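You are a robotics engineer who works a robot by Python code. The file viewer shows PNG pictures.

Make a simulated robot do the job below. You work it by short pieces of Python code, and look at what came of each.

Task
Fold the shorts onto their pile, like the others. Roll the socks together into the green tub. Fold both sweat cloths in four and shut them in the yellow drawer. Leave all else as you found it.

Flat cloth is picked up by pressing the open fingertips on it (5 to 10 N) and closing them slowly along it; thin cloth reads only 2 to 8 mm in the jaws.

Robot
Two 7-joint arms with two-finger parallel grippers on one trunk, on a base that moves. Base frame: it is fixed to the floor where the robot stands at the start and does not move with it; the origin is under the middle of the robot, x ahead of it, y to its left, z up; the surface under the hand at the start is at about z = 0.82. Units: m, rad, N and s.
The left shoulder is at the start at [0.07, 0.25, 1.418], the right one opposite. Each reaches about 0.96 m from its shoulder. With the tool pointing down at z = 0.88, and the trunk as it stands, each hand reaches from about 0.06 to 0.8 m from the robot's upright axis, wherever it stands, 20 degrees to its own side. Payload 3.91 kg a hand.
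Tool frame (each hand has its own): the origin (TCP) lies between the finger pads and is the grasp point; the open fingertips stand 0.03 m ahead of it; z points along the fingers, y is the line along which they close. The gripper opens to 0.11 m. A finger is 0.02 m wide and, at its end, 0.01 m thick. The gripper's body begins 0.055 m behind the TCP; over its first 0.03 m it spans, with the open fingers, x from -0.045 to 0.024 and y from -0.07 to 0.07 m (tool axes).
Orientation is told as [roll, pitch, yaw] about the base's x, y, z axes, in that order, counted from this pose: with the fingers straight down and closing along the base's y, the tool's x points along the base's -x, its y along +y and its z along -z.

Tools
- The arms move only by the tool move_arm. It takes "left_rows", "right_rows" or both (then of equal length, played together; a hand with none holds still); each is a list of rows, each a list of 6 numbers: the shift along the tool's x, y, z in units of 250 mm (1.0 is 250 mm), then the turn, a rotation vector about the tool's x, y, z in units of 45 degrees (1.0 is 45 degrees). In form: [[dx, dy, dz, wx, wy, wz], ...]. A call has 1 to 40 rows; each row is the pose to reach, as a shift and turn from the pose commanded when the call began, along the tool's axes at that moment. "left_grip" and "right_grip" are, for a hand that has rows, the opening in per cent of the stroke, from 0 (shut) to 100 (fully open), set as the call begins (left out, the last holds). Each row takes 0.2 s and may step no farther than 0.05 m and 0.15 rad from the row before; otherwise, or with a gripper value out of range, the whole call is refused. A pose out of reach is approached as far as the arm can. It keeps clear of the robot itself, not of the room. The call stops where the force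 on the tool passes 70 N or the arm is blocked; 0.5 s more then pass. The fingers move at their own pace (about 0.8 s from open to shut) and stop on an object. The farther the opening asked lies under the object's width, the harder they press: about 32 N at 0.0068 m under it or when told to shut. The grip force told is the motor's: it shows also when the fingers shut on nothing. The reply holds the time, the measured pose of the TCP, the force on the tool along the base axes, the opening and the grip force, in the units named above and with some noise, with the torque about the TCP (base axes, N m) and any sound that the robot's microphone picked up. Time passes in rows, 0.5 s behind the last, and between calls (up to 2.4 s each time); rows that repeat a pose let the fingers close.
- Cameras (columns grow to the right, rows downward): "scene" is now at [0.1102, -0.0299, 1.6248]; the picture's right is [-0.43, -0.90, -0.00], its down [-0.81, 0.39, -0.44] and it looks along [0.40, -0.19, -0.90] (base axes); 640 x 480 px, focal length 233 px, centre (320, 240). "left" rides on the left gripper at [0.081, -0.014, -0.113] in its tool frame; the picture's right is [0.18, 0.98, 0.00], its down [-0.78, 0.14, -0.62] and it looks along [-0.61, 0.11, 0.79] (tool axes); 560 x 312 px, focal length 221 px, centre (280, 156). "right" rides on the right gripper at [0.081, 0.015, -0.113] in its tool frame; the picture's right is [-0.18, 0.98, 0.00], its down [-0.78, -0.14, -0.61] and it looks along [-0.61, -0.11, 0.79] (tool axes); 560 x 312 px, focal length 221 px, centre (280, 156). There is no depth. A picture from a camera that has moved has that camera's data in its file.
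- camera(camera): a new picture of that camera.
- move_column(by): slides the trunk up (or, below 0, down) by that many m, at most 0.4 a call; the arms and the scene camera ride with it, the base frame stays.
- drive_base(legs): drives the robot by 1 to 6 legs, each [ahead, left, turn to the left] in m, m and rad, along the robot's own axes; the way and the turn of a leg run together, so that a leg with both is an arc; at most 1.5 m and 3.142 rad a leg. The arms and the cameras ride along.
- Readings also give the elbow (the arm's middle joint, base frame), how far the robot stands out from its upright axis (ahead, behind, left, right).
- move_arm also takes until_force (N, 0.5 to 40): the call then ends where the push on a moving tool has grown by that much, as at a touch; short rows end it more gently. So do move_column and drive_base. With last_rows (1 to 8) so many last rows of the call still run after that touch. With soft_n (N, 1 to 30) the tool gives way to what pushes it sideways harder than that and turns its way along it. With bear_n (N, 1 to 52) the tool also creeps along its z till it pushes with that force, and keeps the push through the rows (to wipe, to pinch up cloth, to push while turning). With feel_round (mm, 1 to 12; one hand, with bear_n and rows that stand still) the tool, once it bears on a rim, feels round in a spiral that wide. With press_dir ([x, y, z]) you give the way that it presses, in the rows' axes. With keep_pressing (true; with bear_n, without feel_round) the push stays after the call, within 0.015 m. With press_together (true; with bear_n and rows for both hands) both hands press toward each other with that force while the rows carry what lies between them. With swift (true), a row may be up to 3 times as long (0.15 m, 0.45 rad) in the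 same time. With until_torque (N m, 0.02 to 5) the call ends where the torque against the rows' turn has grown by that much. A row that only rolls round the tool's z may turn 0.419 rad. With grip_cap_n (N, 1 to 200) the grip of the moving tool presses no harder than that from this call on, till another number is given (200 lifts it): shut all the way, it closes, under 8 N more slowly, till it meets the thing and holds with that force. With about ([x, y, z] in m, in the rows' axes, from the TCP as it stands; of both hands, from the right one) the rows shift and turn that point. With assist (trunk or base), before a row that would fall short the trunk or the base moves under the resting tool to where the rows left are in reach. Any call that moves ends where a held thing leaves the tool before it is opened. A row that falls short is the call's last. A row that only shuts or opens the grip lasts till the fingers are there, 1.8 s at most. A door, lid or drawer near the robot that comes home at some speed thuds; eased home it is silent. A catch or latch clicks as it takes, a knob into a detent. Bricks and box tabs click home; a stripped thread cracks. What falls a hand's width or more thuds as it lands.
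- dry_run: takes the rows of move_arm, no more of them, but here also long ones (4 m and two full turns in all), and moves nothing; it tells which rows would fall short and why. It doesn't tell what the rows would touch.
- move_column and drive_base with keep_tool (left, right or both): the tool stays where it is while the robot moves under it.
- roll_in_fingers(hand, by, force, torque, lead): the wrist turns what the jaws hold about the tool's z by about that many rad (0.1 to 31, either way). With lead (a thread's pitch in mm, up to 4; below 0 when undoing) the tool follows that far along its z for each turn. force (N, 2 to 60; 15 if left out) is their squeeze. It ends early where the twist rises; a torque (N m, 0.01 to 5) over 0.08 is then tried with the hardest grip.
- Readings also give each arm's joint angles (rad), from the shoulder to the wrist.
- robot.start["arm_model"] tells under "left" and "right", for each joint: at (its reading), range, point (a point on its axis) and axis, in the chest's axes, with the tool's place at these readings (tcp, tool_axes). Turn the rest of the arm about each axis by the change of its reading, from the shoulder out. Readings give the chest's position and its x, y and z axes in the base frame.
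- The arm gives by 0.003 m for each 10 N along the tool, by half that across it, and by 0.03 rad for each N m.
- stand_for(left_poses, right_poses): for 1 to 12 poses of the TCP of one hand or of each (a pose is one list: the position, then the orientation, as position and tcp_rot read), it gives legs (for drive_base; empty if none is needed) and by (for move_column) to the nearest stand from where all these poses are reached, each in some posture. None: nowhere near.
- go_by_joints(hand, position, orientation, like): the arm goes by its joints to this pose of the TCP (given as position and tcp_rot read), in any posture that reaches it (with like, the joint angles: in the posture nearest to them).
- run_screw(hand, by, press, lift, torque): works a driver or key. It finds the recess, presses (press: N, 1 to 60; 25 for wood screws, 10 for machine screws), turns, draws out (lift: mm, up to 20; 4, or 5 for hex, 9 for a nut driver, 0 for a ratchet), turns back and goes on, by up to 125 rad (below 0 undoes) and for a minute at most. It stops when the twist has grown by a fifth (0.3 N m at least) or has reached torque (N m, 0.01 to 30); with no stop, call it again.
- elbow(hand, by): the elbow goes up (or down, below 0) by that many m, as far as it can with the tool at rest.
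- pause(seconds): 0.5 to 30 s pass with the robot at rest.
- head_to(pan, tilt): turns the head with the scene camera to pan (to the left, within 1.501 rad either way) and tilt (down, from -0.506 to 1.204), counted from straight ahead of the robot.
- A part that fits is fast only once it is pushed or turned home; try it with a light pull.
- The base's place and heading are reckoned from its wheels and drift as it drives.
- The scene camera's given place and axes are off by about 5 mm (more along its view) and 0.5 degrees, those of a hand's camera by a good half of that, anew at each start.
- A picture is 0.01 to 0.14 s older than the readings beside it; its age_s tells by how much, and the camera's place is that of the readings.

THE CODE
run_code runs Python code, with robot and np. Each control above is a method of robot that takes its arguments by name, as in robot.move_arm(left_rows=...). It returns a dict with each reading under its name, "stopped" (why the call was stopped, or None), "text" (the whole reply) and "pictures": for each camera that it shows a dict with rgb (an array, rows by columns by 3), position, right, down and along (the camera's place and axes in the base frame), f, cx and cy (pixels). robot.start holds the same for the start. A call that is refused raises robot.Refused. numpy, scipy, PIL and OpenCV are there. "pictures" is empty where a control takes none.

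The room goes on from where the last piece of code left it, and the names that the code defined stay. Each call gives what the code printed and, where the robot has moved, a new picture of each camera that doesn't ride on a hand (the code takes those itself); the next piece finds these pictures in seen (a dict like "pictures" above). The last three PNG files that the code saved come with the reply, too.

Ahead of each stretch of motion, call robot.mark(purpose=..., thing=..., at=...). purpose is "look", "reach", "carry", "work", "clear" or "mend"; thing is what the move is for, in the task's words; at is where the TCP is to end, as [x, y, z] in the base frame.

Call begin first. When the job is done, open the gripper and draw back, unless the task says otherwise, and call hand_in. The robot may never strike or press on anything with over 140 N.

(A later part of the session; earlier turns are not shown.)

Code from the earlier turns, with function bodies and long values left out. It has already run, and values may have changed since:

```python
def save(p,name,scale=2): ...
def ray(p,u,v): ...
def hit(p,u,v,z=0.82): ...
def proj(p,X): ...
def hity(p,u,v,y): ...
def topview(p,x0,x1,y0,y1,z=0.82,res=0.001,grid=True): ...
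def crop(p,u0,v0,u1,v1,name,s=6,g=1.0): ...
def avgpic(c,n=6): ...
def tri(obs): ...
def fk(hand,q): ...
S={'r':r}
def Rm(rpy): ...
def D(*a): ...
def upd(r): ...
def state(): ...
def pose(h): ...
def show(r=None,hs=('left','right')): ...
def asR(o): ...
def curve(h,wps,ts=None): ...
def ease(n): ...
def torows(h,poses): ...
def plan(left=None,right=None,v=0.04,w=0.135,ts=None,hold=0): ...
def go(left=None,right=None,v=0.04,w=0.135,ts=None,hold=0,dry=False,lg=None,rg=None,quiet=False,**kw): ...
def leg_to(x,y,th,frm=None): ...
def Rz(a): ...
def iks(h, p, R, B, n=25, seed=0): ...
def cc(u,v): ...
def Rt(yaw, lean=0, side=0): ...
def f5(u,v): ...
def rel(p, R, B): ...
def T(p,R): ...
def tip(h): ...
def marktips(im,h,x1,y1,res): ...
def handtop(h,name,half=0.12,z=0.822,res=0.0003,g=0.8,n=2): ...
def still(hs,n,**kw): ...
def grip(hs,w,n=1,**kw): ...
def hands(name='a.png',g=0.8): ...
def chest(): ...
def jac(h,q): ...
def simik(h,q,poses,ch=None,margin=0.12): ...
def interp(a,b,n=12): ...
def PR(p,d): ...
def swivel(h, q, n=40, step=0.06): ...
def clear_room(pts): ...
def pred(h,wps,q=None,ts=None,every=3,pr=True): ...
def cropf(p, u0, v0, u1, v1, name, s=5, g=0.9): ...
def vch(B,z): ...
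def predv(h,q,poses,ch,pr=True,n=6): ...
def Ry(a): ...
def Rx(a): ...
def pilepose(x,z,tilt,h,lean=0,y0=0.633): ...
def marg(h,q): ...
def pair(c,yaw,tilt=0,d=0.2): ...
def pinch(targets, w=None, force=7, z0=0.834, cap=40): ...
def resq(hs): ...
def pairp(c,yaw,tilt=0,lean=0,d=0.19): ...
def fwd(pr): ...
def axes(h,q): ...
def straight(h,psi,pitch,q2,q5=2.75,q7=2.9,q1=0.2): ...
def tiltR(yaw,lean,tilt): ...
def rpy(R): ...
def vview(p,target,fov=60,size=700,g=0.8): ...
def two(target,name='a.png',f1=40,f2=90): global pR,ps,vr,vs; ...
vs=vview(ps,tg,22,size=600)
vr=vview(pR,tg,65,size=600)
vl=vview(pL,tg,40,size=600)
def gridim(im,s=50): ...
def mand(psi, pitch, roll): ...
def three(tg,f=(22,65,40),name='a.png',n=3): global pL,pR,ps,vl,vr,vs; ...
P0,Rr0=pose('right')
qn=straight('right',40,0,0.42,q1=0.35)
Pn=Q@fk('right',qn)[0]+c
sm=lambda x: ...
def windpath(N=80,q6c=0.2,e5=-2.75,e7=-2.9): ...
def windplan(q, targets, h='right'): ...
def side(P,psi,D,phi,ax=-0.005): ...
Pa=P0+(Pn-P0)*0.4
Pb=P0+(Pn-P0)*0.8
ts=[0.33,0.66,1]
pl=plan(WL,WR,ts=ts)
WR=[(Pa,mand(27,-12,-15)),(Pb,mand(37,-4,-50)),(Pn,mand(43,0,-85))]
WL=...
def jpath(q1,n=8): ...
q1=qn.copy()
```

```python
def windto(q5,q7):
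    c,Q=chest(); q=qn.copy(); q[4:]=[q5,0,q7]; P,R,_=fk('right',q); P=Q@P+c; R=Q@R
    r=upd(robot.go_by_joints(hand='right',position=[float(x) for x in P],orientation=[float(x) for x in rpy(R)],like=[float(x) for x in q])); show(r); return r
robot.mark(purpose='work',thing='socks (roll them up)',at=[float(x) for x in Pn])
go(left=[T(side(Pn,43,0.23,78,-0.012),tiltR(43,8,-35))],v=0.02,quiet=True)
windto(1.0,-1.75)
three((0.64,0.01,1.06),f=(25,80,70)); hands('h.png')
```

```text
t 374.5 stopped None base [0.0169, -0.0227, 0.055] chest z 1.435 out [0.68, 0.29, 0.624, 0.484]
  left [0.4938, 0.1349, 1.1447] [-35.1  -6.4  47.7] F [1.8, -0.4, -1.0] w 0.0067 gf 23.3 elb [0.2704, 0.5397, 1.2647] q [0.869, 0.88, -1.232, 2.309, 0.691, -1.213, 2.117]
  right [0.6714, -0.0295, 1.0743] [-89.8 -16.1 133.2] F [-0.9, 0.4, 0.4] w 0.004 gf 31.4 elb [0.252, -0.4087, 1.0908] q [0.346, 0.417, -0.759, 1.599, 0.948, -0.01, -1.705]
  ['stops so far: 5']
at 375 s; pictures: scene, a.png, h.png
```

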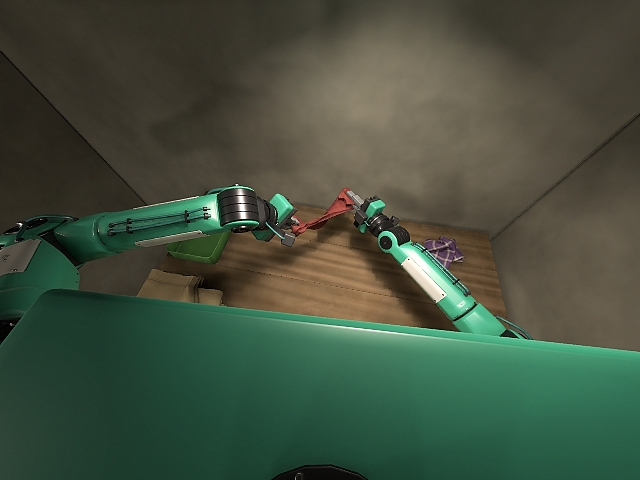

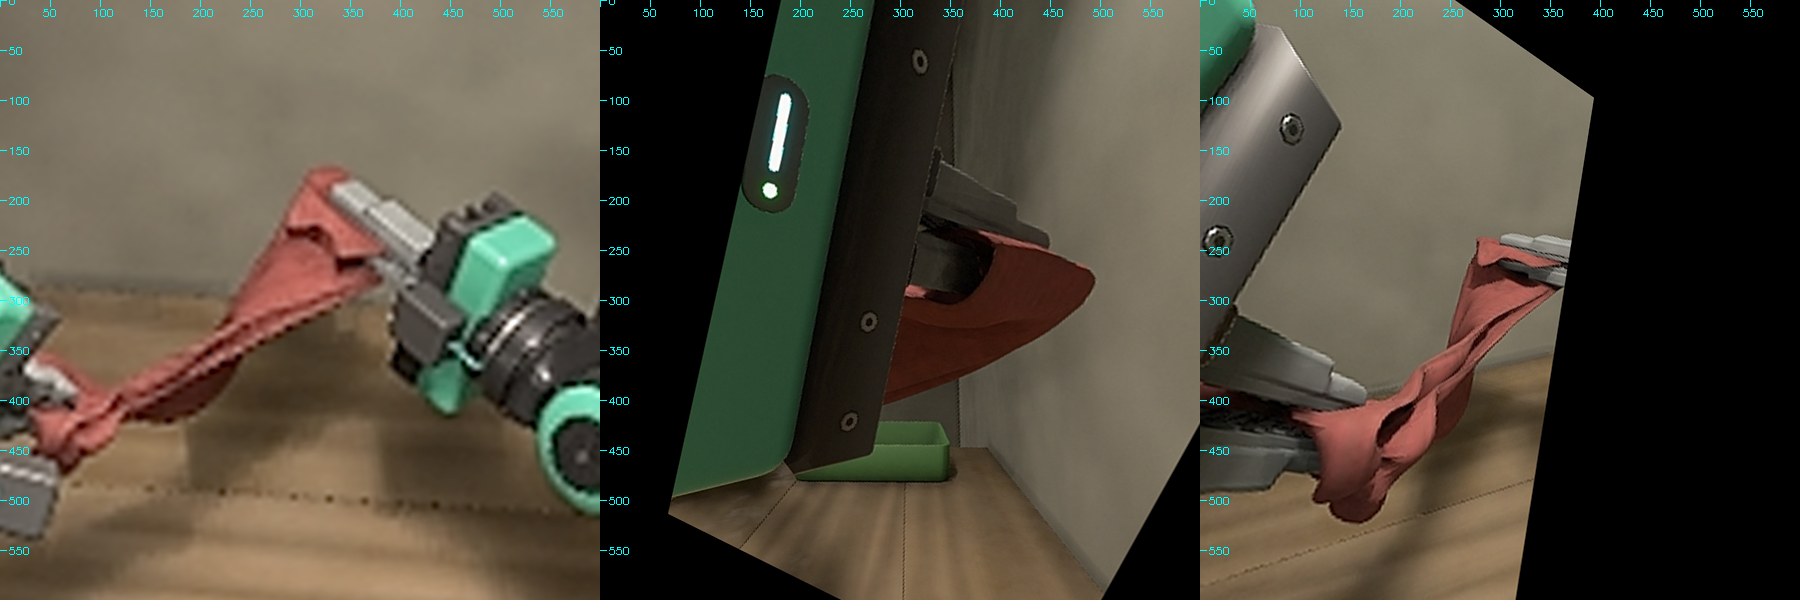

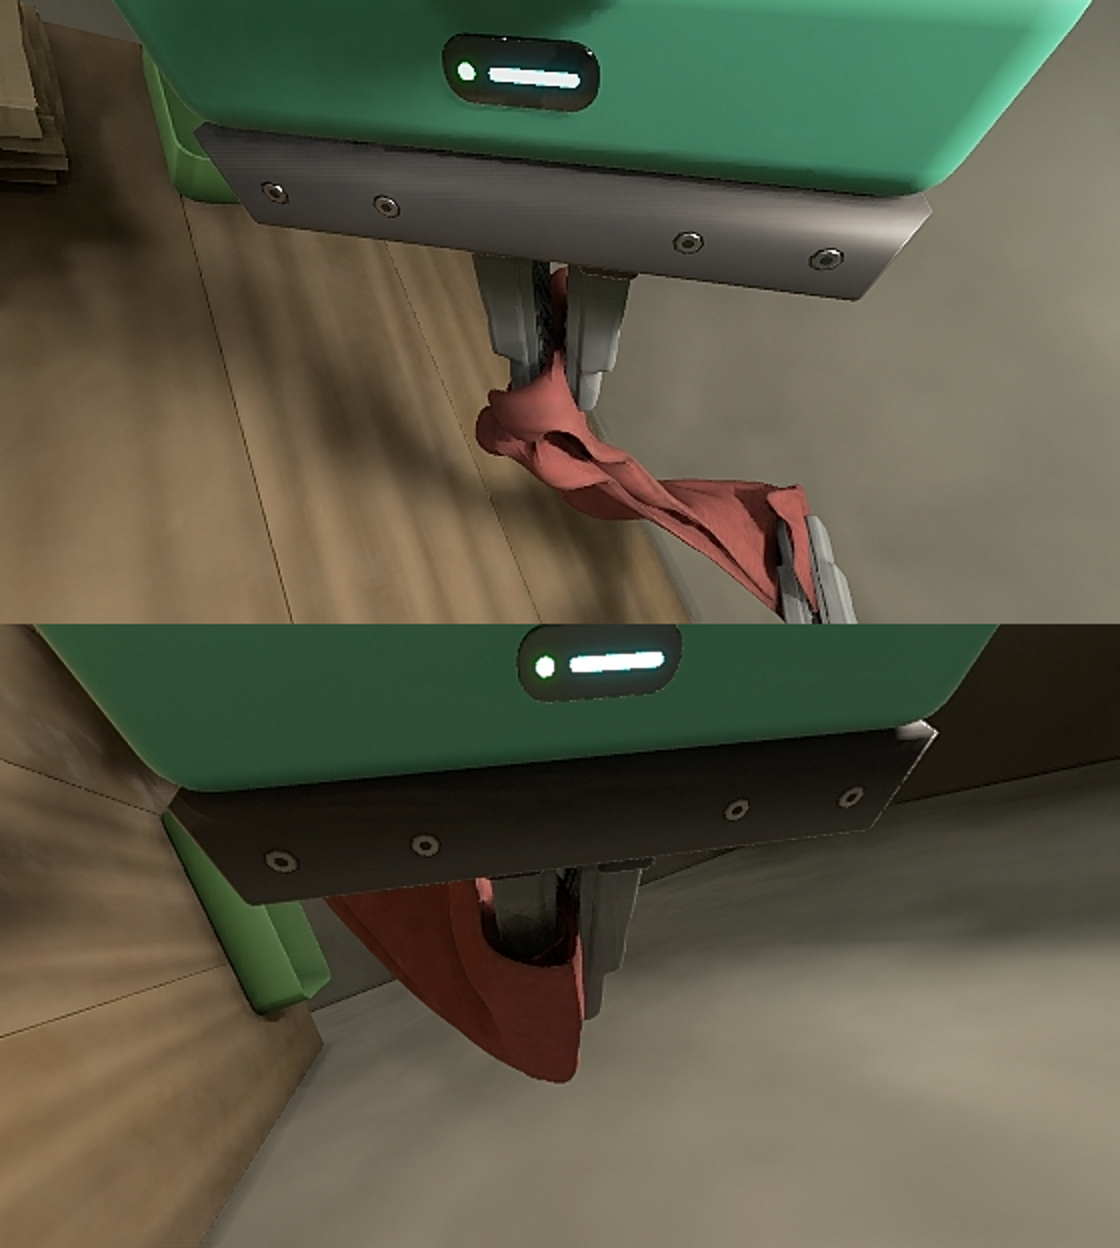

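```python
go(left=[T(side(Pn,43,0.172,75,-0.008),tiltR(43,8,-35))],v=0.03,quiet=True)
windto(-0.9,-2.45)
three((0.65,0.0,1.06),f=(22,80,70)); hands('h.png')
```

```text
t 379.1 stopped None base [0.0169, -0.0227, 0.055] chest z 1.4353 out [0.681, 0.29, 0.58, 0.488]
  left [0.5384, 0.0943, 1.1415] [-35.4  -6.8  47.3] F [1.9, -2.3, -1.7] w 0.0065 gf 24.4 elb [0.3129, 0.5, 1.2459] q [0.908, 0.724, -1.234, 2.164, 0.691, -1.237, 2.086]
  right [0.6713, -0.0311, 1.0747] [ 89.6  47.3 -47.2] F [-0.7, 0.7, 0.8] w 0.0041 gf 32.2 elb [0.2528, -0.4101, 1.0943] q [0.353, 0.428, -0.775, 1.604, -0.464, -0.01, -2.878]
  ['stops so far: 5']
at 379 s; pictures: scene, a.png, h.png
```

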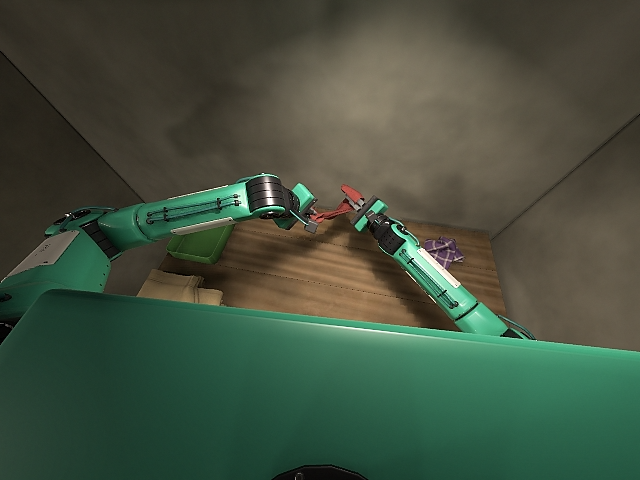

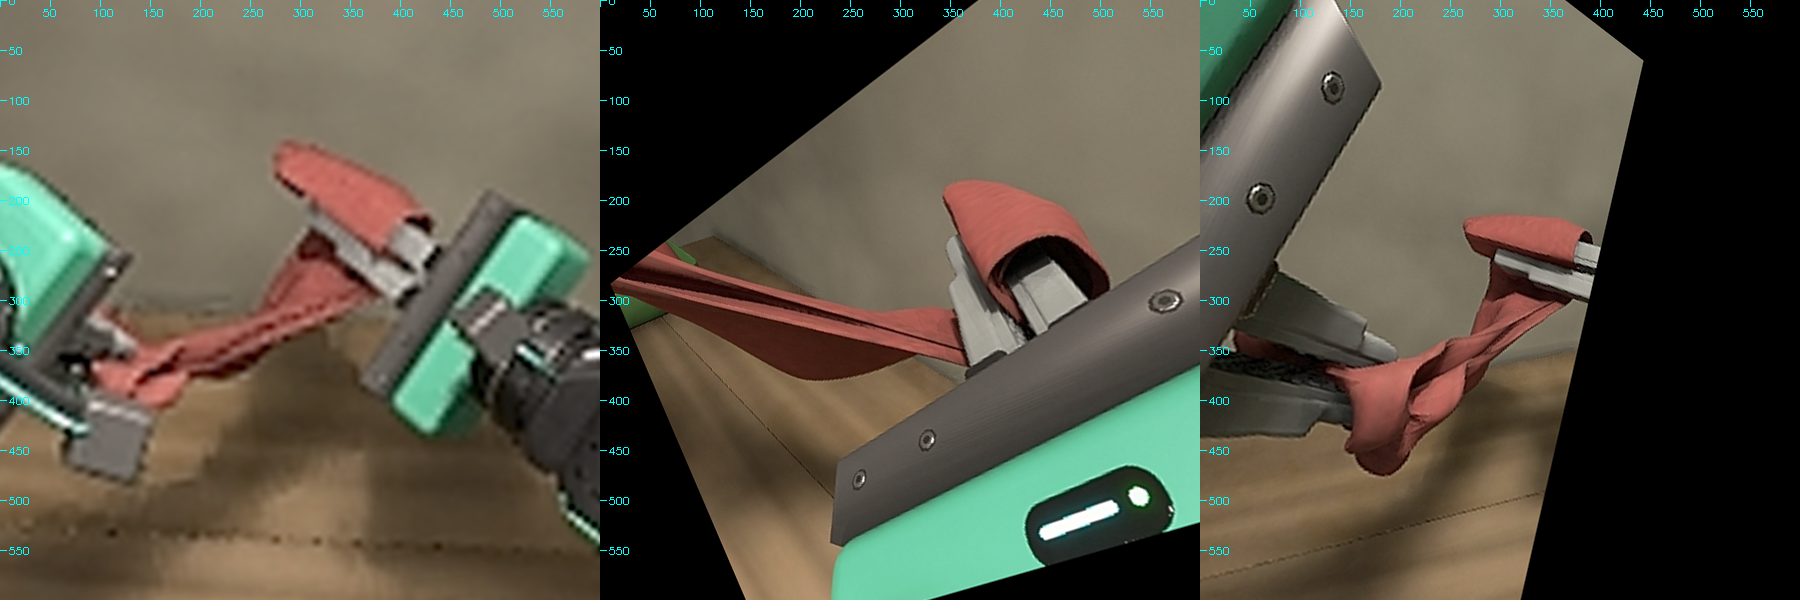

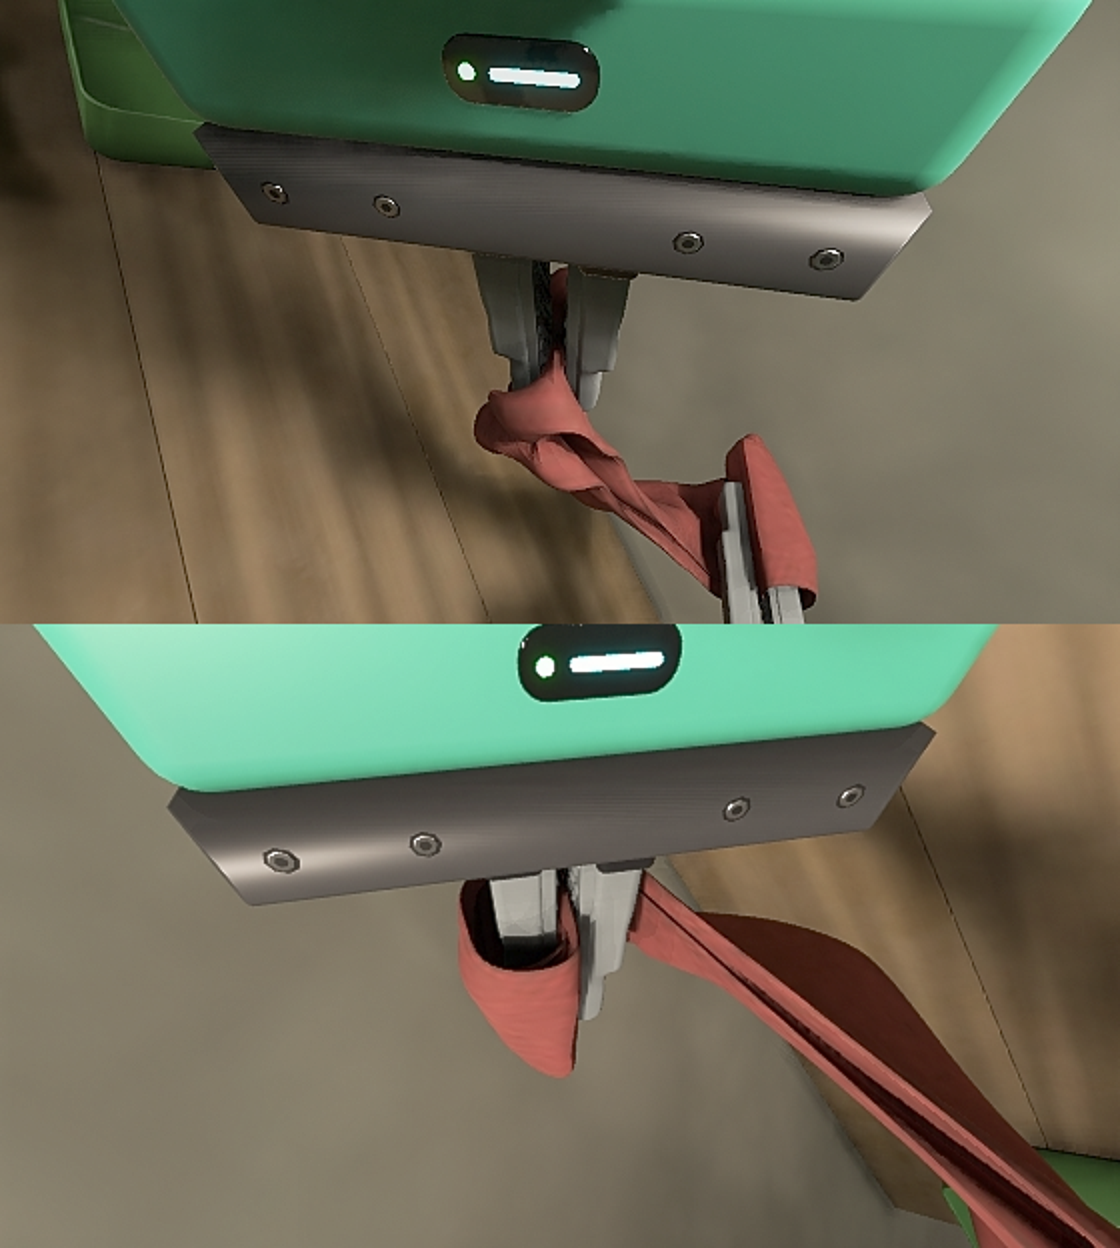

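```python
go(left=[T(side(Pn,43,0.116,72,0.008),tiltR(43,8,-35))],v=0.03,quiet=True)
windto(-2.76,-2.88)
three((0.66,-0.01,1.07),f=(20,80,60)); hands('h.png')
```

```text
t 383.9 stopped None base [0.0169, -0.0227, 0.055] chest z 1.4351 out [0.68, 0.29, 0.539, 0.485]
  left [0.5872, 0.0627, 1.1325] [-35.3  -6.4  47.8] F [2.1, -2.8, -1.4] w 0.0069 gf 24.1 elb [0.3432, 0.4587, 1.239] q [0.937, 0.6, -1.229, 1.995, 0.707, -1.227, 2.042]
  right [0.6716, -0.0314, 1.0747] [ 88.7 -83.9 -45.7] F [-2.0, 3.4, 1.9] w 0.0041 gf 31.5 elb [0.2491, -0.4054, 1.0899] q [0.342, 0.417, -0.757, 1.604, -2.615, 0.01, -3.032]
  ['stops so far: 5']
at 384 s; pictures: scene, a.png, h.png
```

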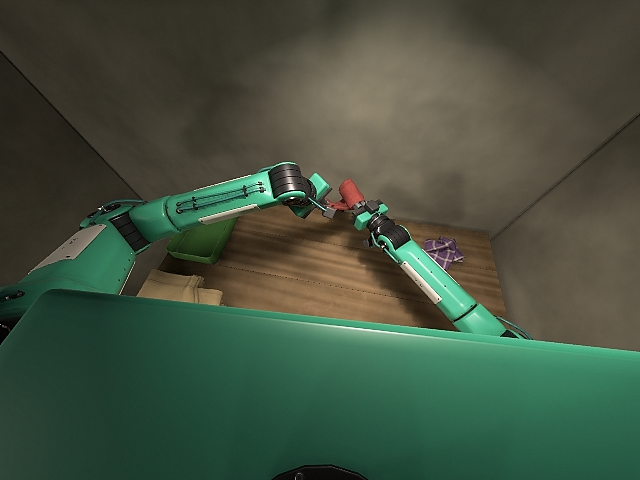

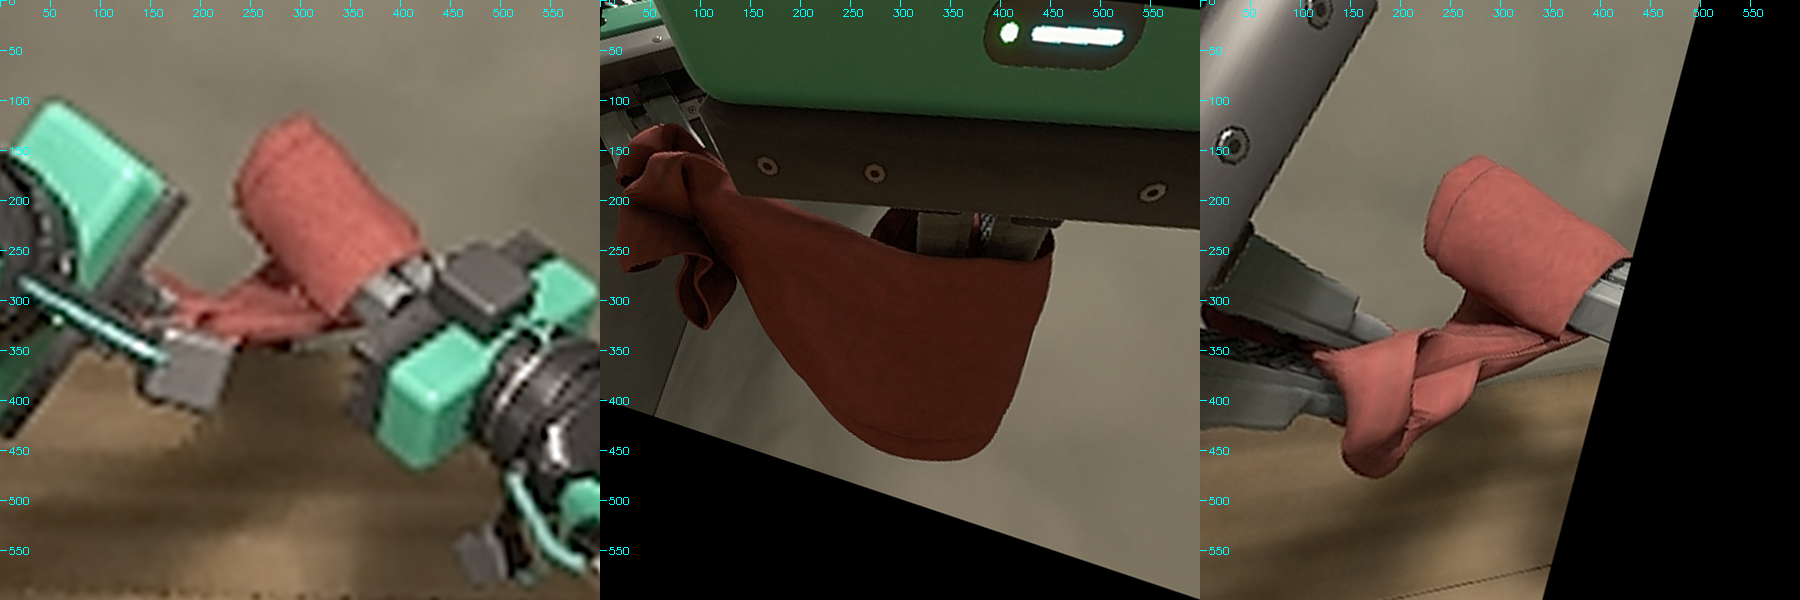

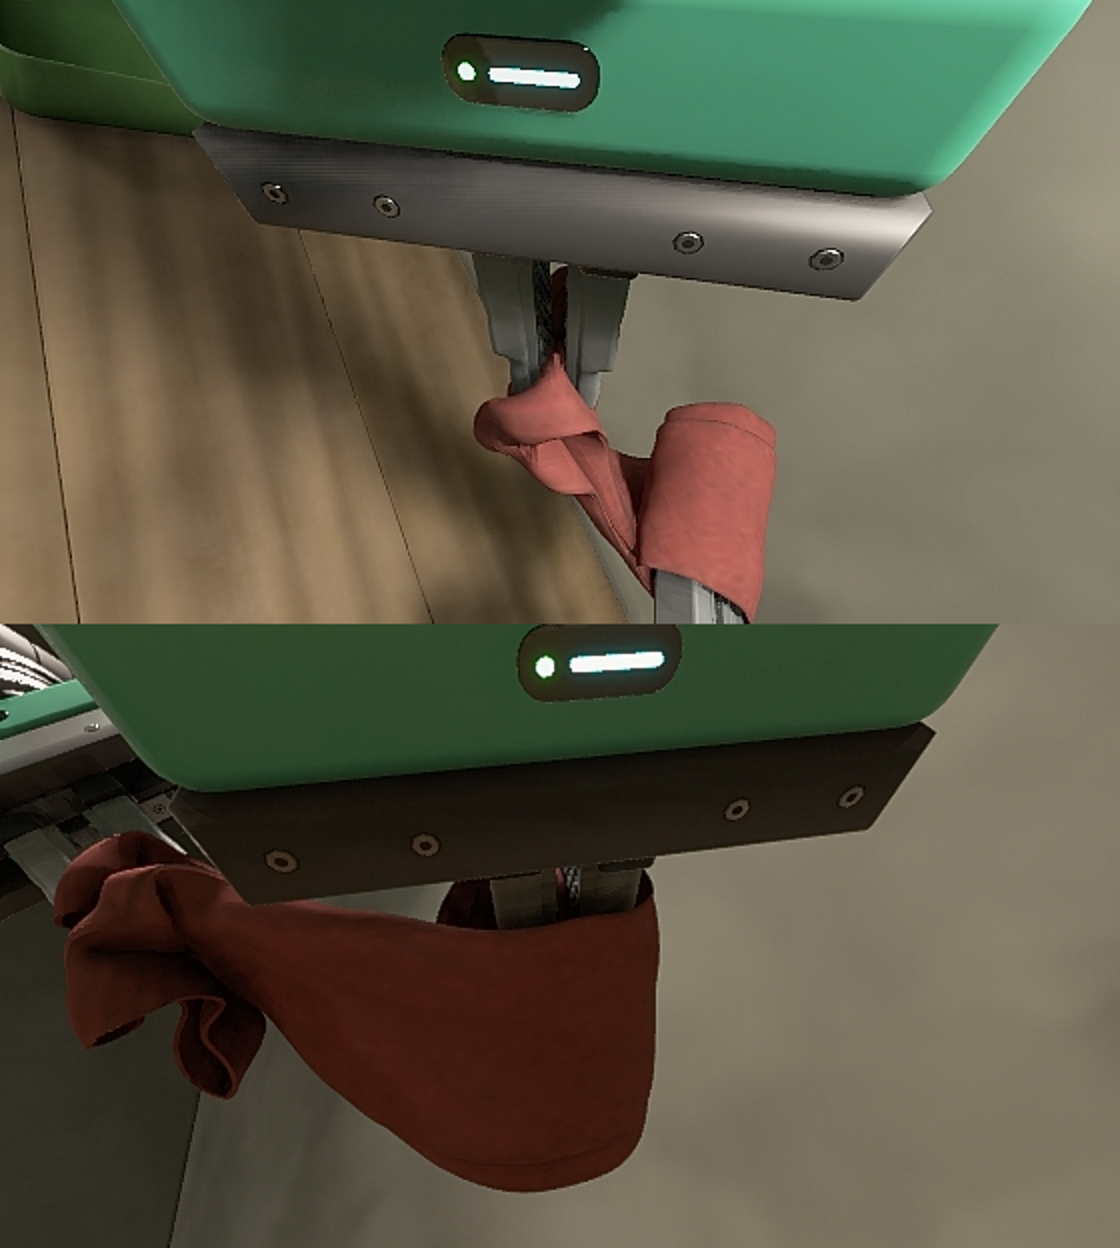

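```python
Cm=pose('right')[0]; am=pose('right')[1][:,2]; psi=43
a_=np.array([np.cos(np.radians(psi)),np.sin(np.radians(psi)),0]); l_=np.array([-a_[1],a_[0],0]); z_=np.array([0,0,1.])
u_=lambda f:np.sin(np.radians(f))*l_+np.cos(np.radians(f))*z_
def inv(f,ax,r=0.027,m=0.003): return Cm+ax*a_+r*u_(f+90)+(0.114-r*np.radians(61-f)-m)*u_(f)
W=[T(inv(30,0.011),tiltR(43,7,-28)),T(inv(0,0.014),tiltR(43,6,-20)),T(inv(-45,0.017),tiltR(43,5,-8)),T(inv(-88,0.019),tiltR(43,5,5))]
pred('left',W,every=3); go(left=W,dry=True)
robot.mark(purpose='work',thing='socks (wrap the cuffs round the roll)',at=[float(x) for x in W[-1][0]])
go(left=W,v=0.02)
three((0.68,-0.02,1.07),f=(20,80,70)); hands('h.png')
```

```text
left [0.597 0.055 1.148] q [ 0.99  0.56 -1.22  1.95  0.77 -1.28  2.02] elb [0.36 0.45 1.25] gap 0.692 err 0.000 0.000
   left [ 0.671 -0.013  1.181] q [ 1.21  0.24 -1.25  1.5   1.02 -1.53  1.86] elb [0.44 0.33 1.3 ] gap 0.592 err 0.000 0.000
   left [ 0.711 -0.05   1.141] q [ 1.28 -0.06 -1.33  0.95  1.1  -1.65  1.66] elb [0.46 0.21 1.33] gap 0.513 err 0.000 0.000
   left [ 0.713 -0.051  1.133] q [ 1.28 -0.09 -1.35  0.88  1.11 -1.67  1.63] elb [0.46 0.2  1.33] gap 0.505 err 0.000 0.000
8 rows: every row is in reach
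t 387.7 stopped None base [0.0169, -0.0227, 0.055] chest z 1.4338 out [0.74, 0.29, 0.313, 0.488]
  left [0.7088, -0.0509, 1.1342] [ 6.3 -4.9 41.9] F [-5.7, 4.6, 1.6] w 0.0071 gf 26.3 elb [0.4626, 0.2026, 1.3232] q [1.279, -0.086, -1.33, 0.908, 1.098, -1.705, 1.63]
  ["left joints allow a turn about the tool's z of: [4.538, -1.396]", 'stops so far: 5']
at 393 s; pictures: scene, a.png, h.png
```

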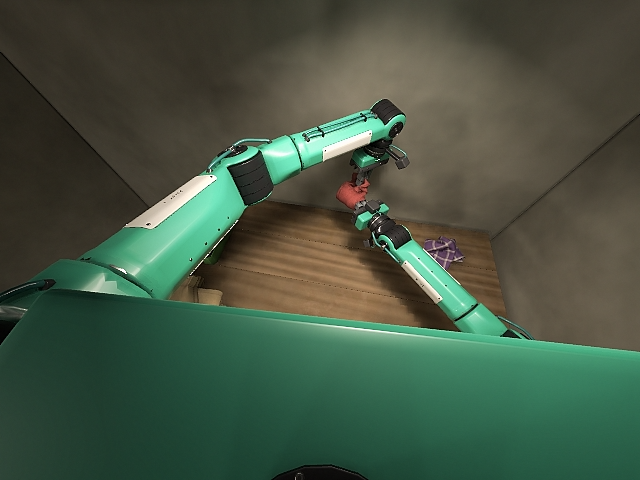

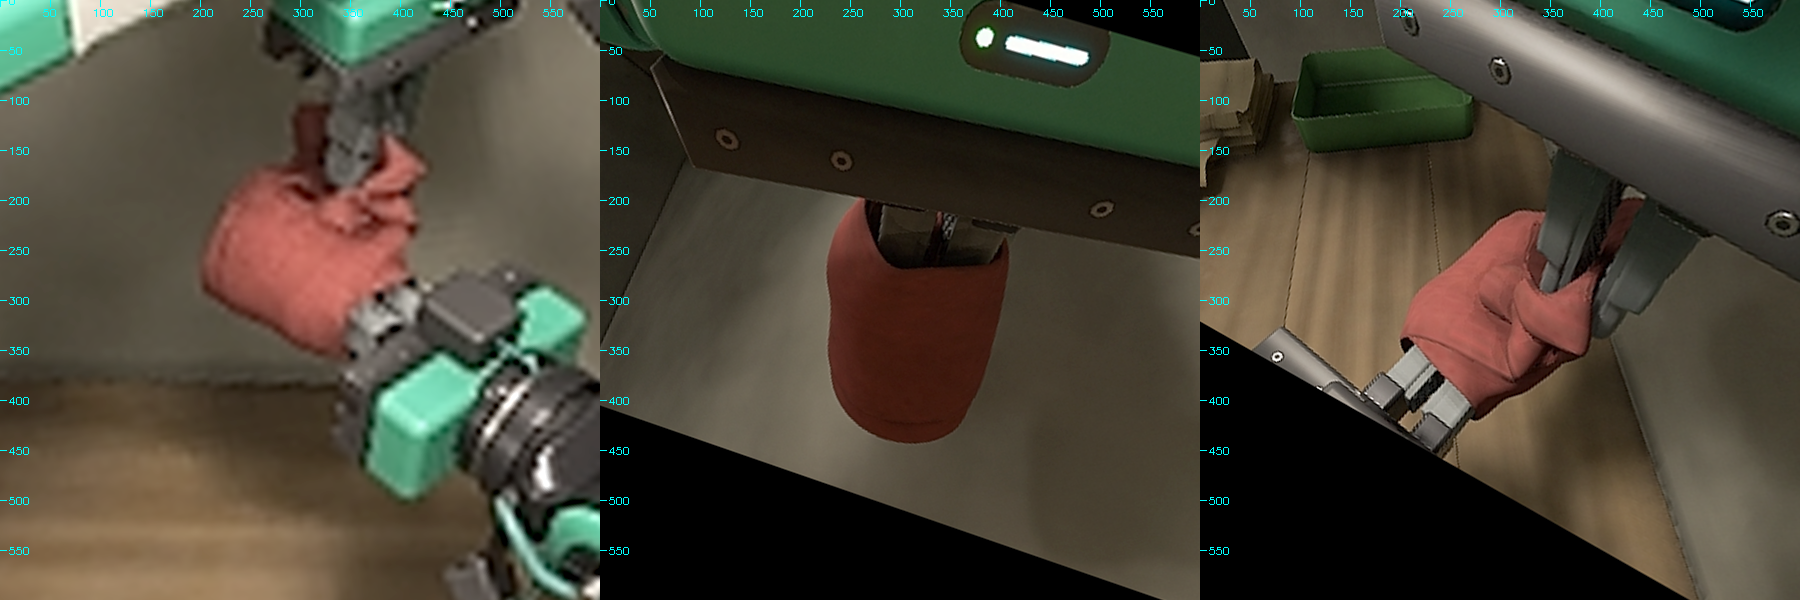

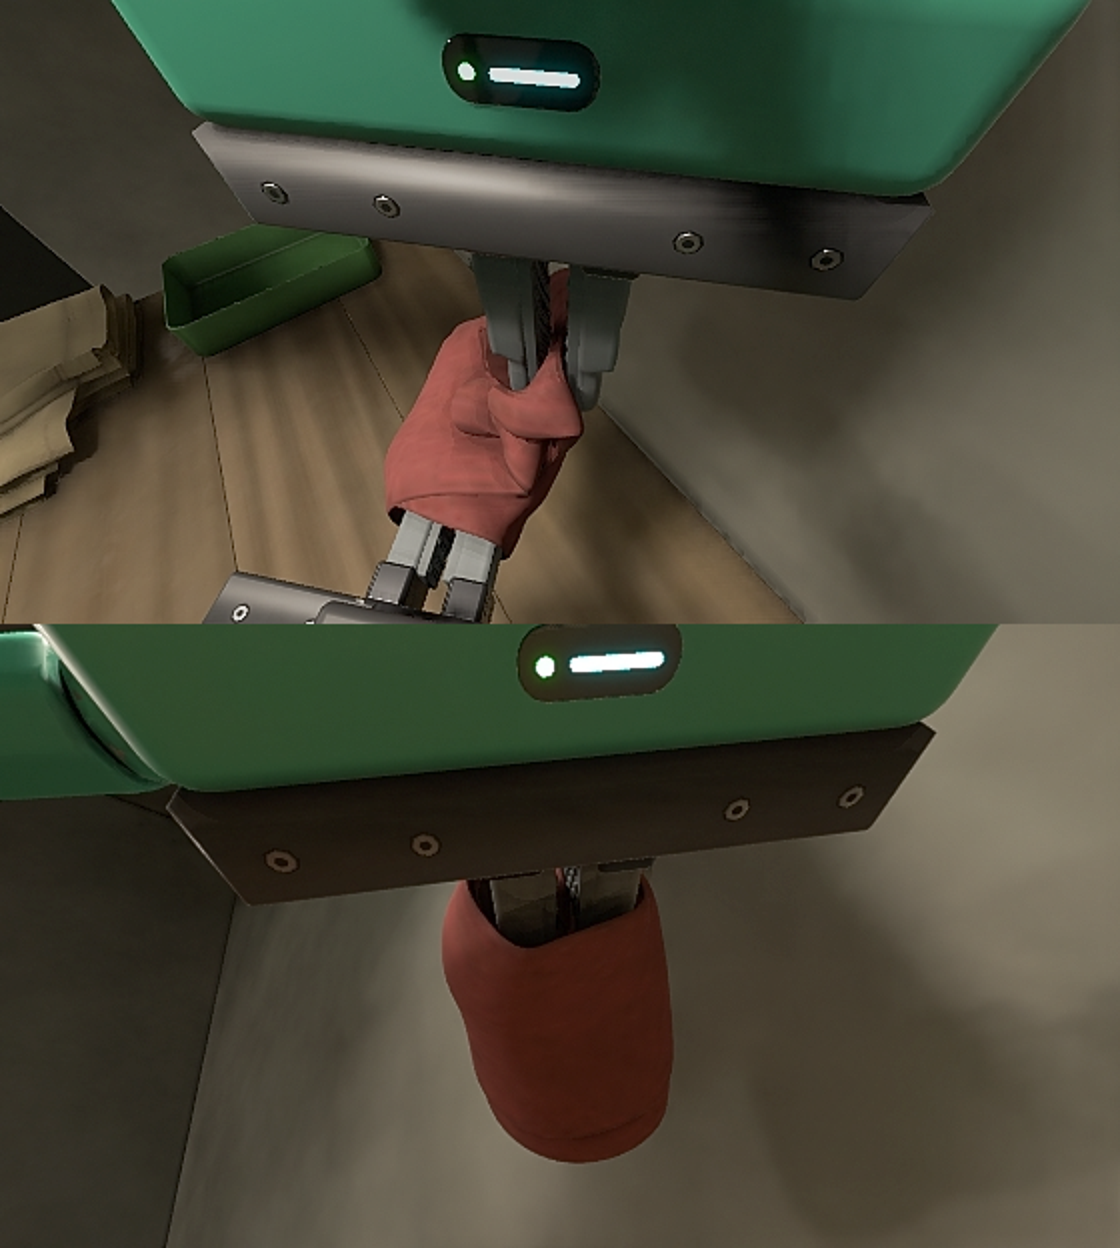

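```python
robot.mark(purpose='work',thing='socks (wrap the cuffs round the roll)',at=[float(x) for x in Cm+0.02*a_-0.07*l_+0.06*z_])
grip(('left',),0.02,n=1)
go(left=[T(Cm+0.02*a_-0.062*l_+0.024*z_,tiltR(43,5,5)),T(Cm+0.025*a_-0.072*l_+0.03*z_,tiltR(43,5,3))],lg=0.05,v=0.012)
three((0.69,-0.03,1.06),f=(20,80,70)); hands('h.png')
```

```text
t 402.0 stopped None base [0.0169, -0.0227, 0.055] chest z 1.434 out [0.767, 0.29, 0.318, 0.487]
  left [0.7391, -0.0718, 1.1322] [ 3.4 -4.6 42.5] F [-0.2, 0.6, 1.5] w 0.0501 gf 0.0 elb [0.4605, 0.162, 1.3361] q [1.302, -0.187, -1.309, 0.7, 1.08, -1.616, 1.545]
  ["left joints allow a turn about the tool's z of: [4.538, -1.571]", 'stops so far: 5']
at 402 s; pictures: scene, a.png, h.png
```

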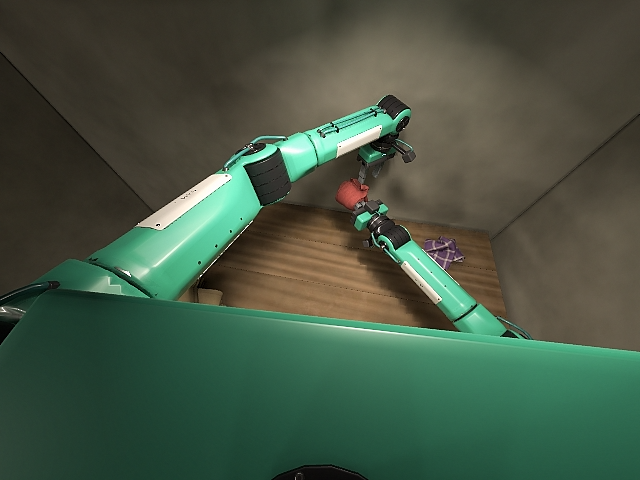

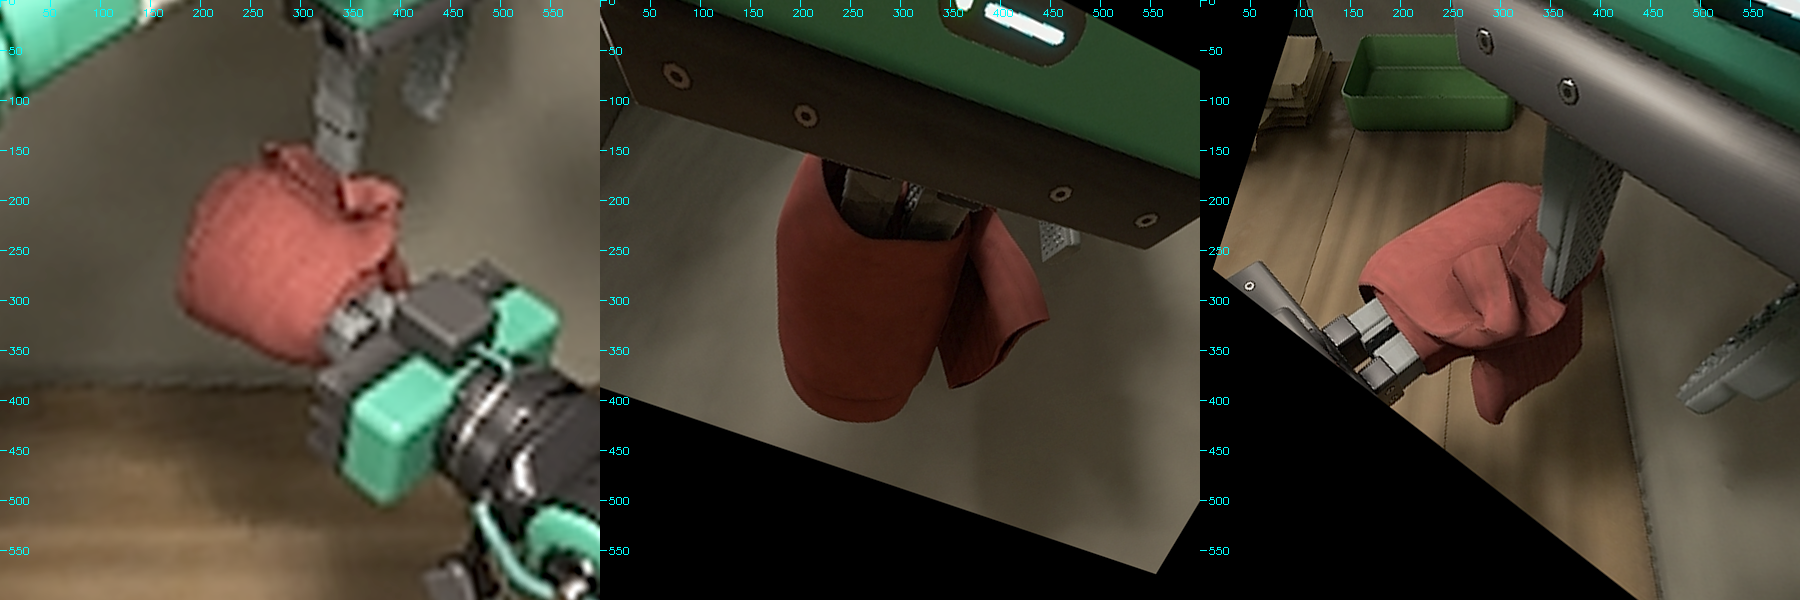

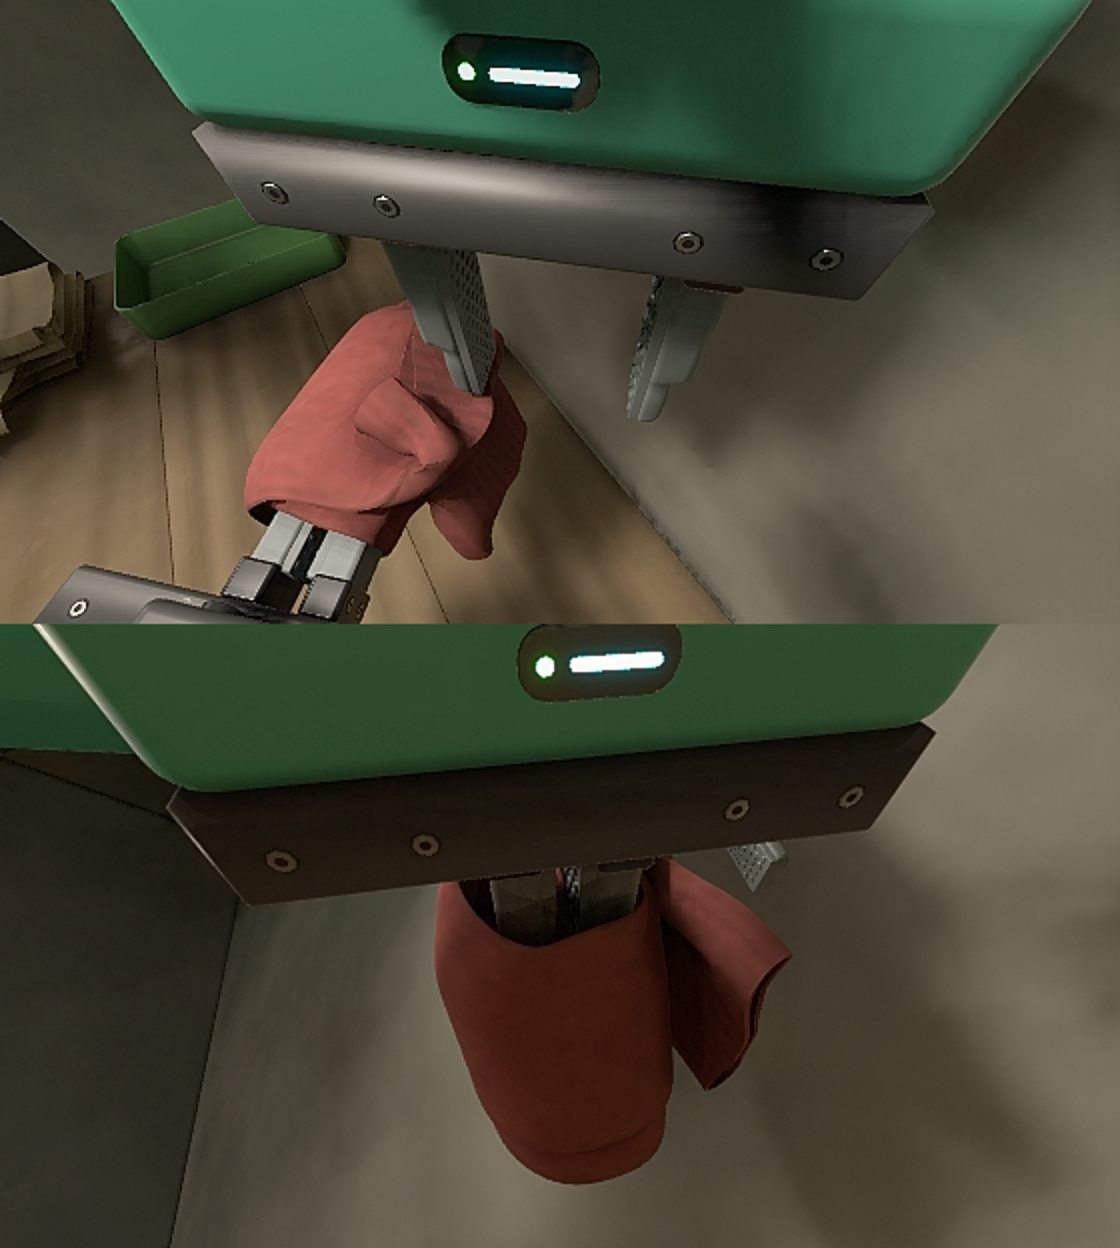

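```python
def mc(X): d=np.array(X)-Cm; return np.round([d@a_,d@l_,d[2]],3)
for uv in [(180,295),(195,230),(235,170),(270,150),(320,360),(395,190),(380,260)]:
    print(uv,[mc(hit(vs,*uv,Cm[2]+dz)) for dz in (-0.015,0.0,0.02)])
print('cuff corner',mc(tri([(vr,448,320),(vl,293,423)])[0]),tri([(vr,448,320),(vl,293,423)])[1])
for uv in [(270,421),(260,400),(352,388),(178,250)]:
    print(uv,[mc(hit(vr,*uv,Cm[2]+dz)) for dz in (-0.03,-0.02,-0.01)])
for uv in [(310,183),(160,278),(240,205),(402,255)]:
    print(uv,[mc(hit(vl,*uv,Cm[2]+dz)) for dz in (0,0.015,0.03)])
print(mc(tip('left')))
```

```text
(180, 295) [array([ 0.057,  0.026, -0.015]), array([0.046, 0.035, 0.   ]), array([0.032, 0.046, 0.02 ])]
(195, 230) [array([ 0.084, -0.009, -0.015]), array([0.072, 0.001, 0.   ]), array([0.057, 0.014, 0.02 ])]
(235, 170) [array([ 0.101, -0.052, -0.015]), array([ 0.089, -0.042,  0.   ]), array([ 0.073, -0.027,  0.02 ])]
(270, 150) [array([ 0.099, -0.075, -0.015]), array([ 0.087, -0.064,  0.   ]), array([ 0.071, -0.049,  0.02 ])]
(320, 360) [array([-0.018,  0.008, -0.015]), array([-0.027,  0.018,  0.   ]), array([-0.039,  0.03 ,  0.02 ])]
(395, 190) [array([ 0.033, -0.098, -0.015]), array([ 0.023, -0.086,  0.   ]), array([ 0.009, -0.07 ,  0.02 ])]
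(380, 260) [array([ 0.005, -0.057, -0.015]), array([-0.004, -0.046,  0.   ]), array([-0.017, -0.032,  0.02 ])]
cuff corner [-0.027 -0.049 -0.036] [array([-0.6, -0.1]), array([0.1, 0.4])]
(270, 421) [array([ 0.272, -0.048, -0.03 ]), array([ 0.349, -0.063, -0.02 ]), array([ 0.426, -0.077, -0.01 ])]
(260, 400) [array([ 0.158, -0.019, -0.03 ]), array([ 0.212, -0.027, -0.02 ]), array([ 0.266, -0.036, -0.01 ])]
(352, 388) [array([ 0.101, -0.07 , -0.03 ]), array([ 0.144, -0.088, -0.02 ]), array([ 0.187, -0.107, -0.01 ])]
(178, 250) [array([-0.035,  0.033, -0.03 ]), array([-0.02 ,  0.035, -0.02 ]), array([-0.004,  0.037, -0.01 ])]
(310, 183) [array([0.067, 0.034, 0.   ]), array([0.054, 0.022, 0.015]), array([0.042, 0.01 , 0.03 ])]
(160, 278) [array([-0.031,  0.037,  0.   ]), array([-0.035,  0.025,  0.015]), array([-0.038,  0.012,  0.03 ])]
(240, 205) [array([0.028, 0.048, 0.   ]), array([0.019, 0.035, 0.015]), array([0.01 , 0.021, 0.03 ])]
(402, 255) [array([ 0.062, -0.035,  0.   ]), array([ 0.05 , -0.04 ,  0.015]), array([ 0.038, -0.046,  0.03 ])]
[ 0.024 -0.074  0.028]
at 402 s; pictures: none, as the robot has not moved
```

```python
Rg=tiltR(43,3,0)
W=[T(Cm+0.035*a_-0.06*l_+0.048*z_,Rg),T(Cm+0.044*a_-0.012*l_+0.045*z_,Rg),T(Cm+0.045*a_-0.005*l_+0.015*z_,Rg),T(Cm+0.045*a_-0.005*l_-0.032*z_,Rg)]
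robot.mark(purpose='reach',thing='sock roll',at=[float(x) for x in W[-1][0]])
go(left=W[:1],v=0.02,quiet=True)
go(left=W[1:],lg=0.11,v=0.02)
three((0.69,-0.02,1.06),f=(20,80,70)); hands('h.png')
```

```text
t 406.1 stopped None base [0.0169, -0.0227, 0.055] chest z 1.4362 out [0.738, 0.29, 0.342, 0.486]
  left [0.7059, -0.0028, 1.072] [-0.3 -3.  43.1] F [-0.6, 0.2, -0.6] w 0.1099 gf 0.0 elb [0.4432, 0.2658, 1.2784] q [1.152, 0.075, -1.304, 1.066, 1.04, -1.555, 1.635]
  ["left joints allow a turn about the tool's z of: [4.712, -1.745]", 'stops so far: 5']
at 406 s; pictures: scene, a.png, h.png
```

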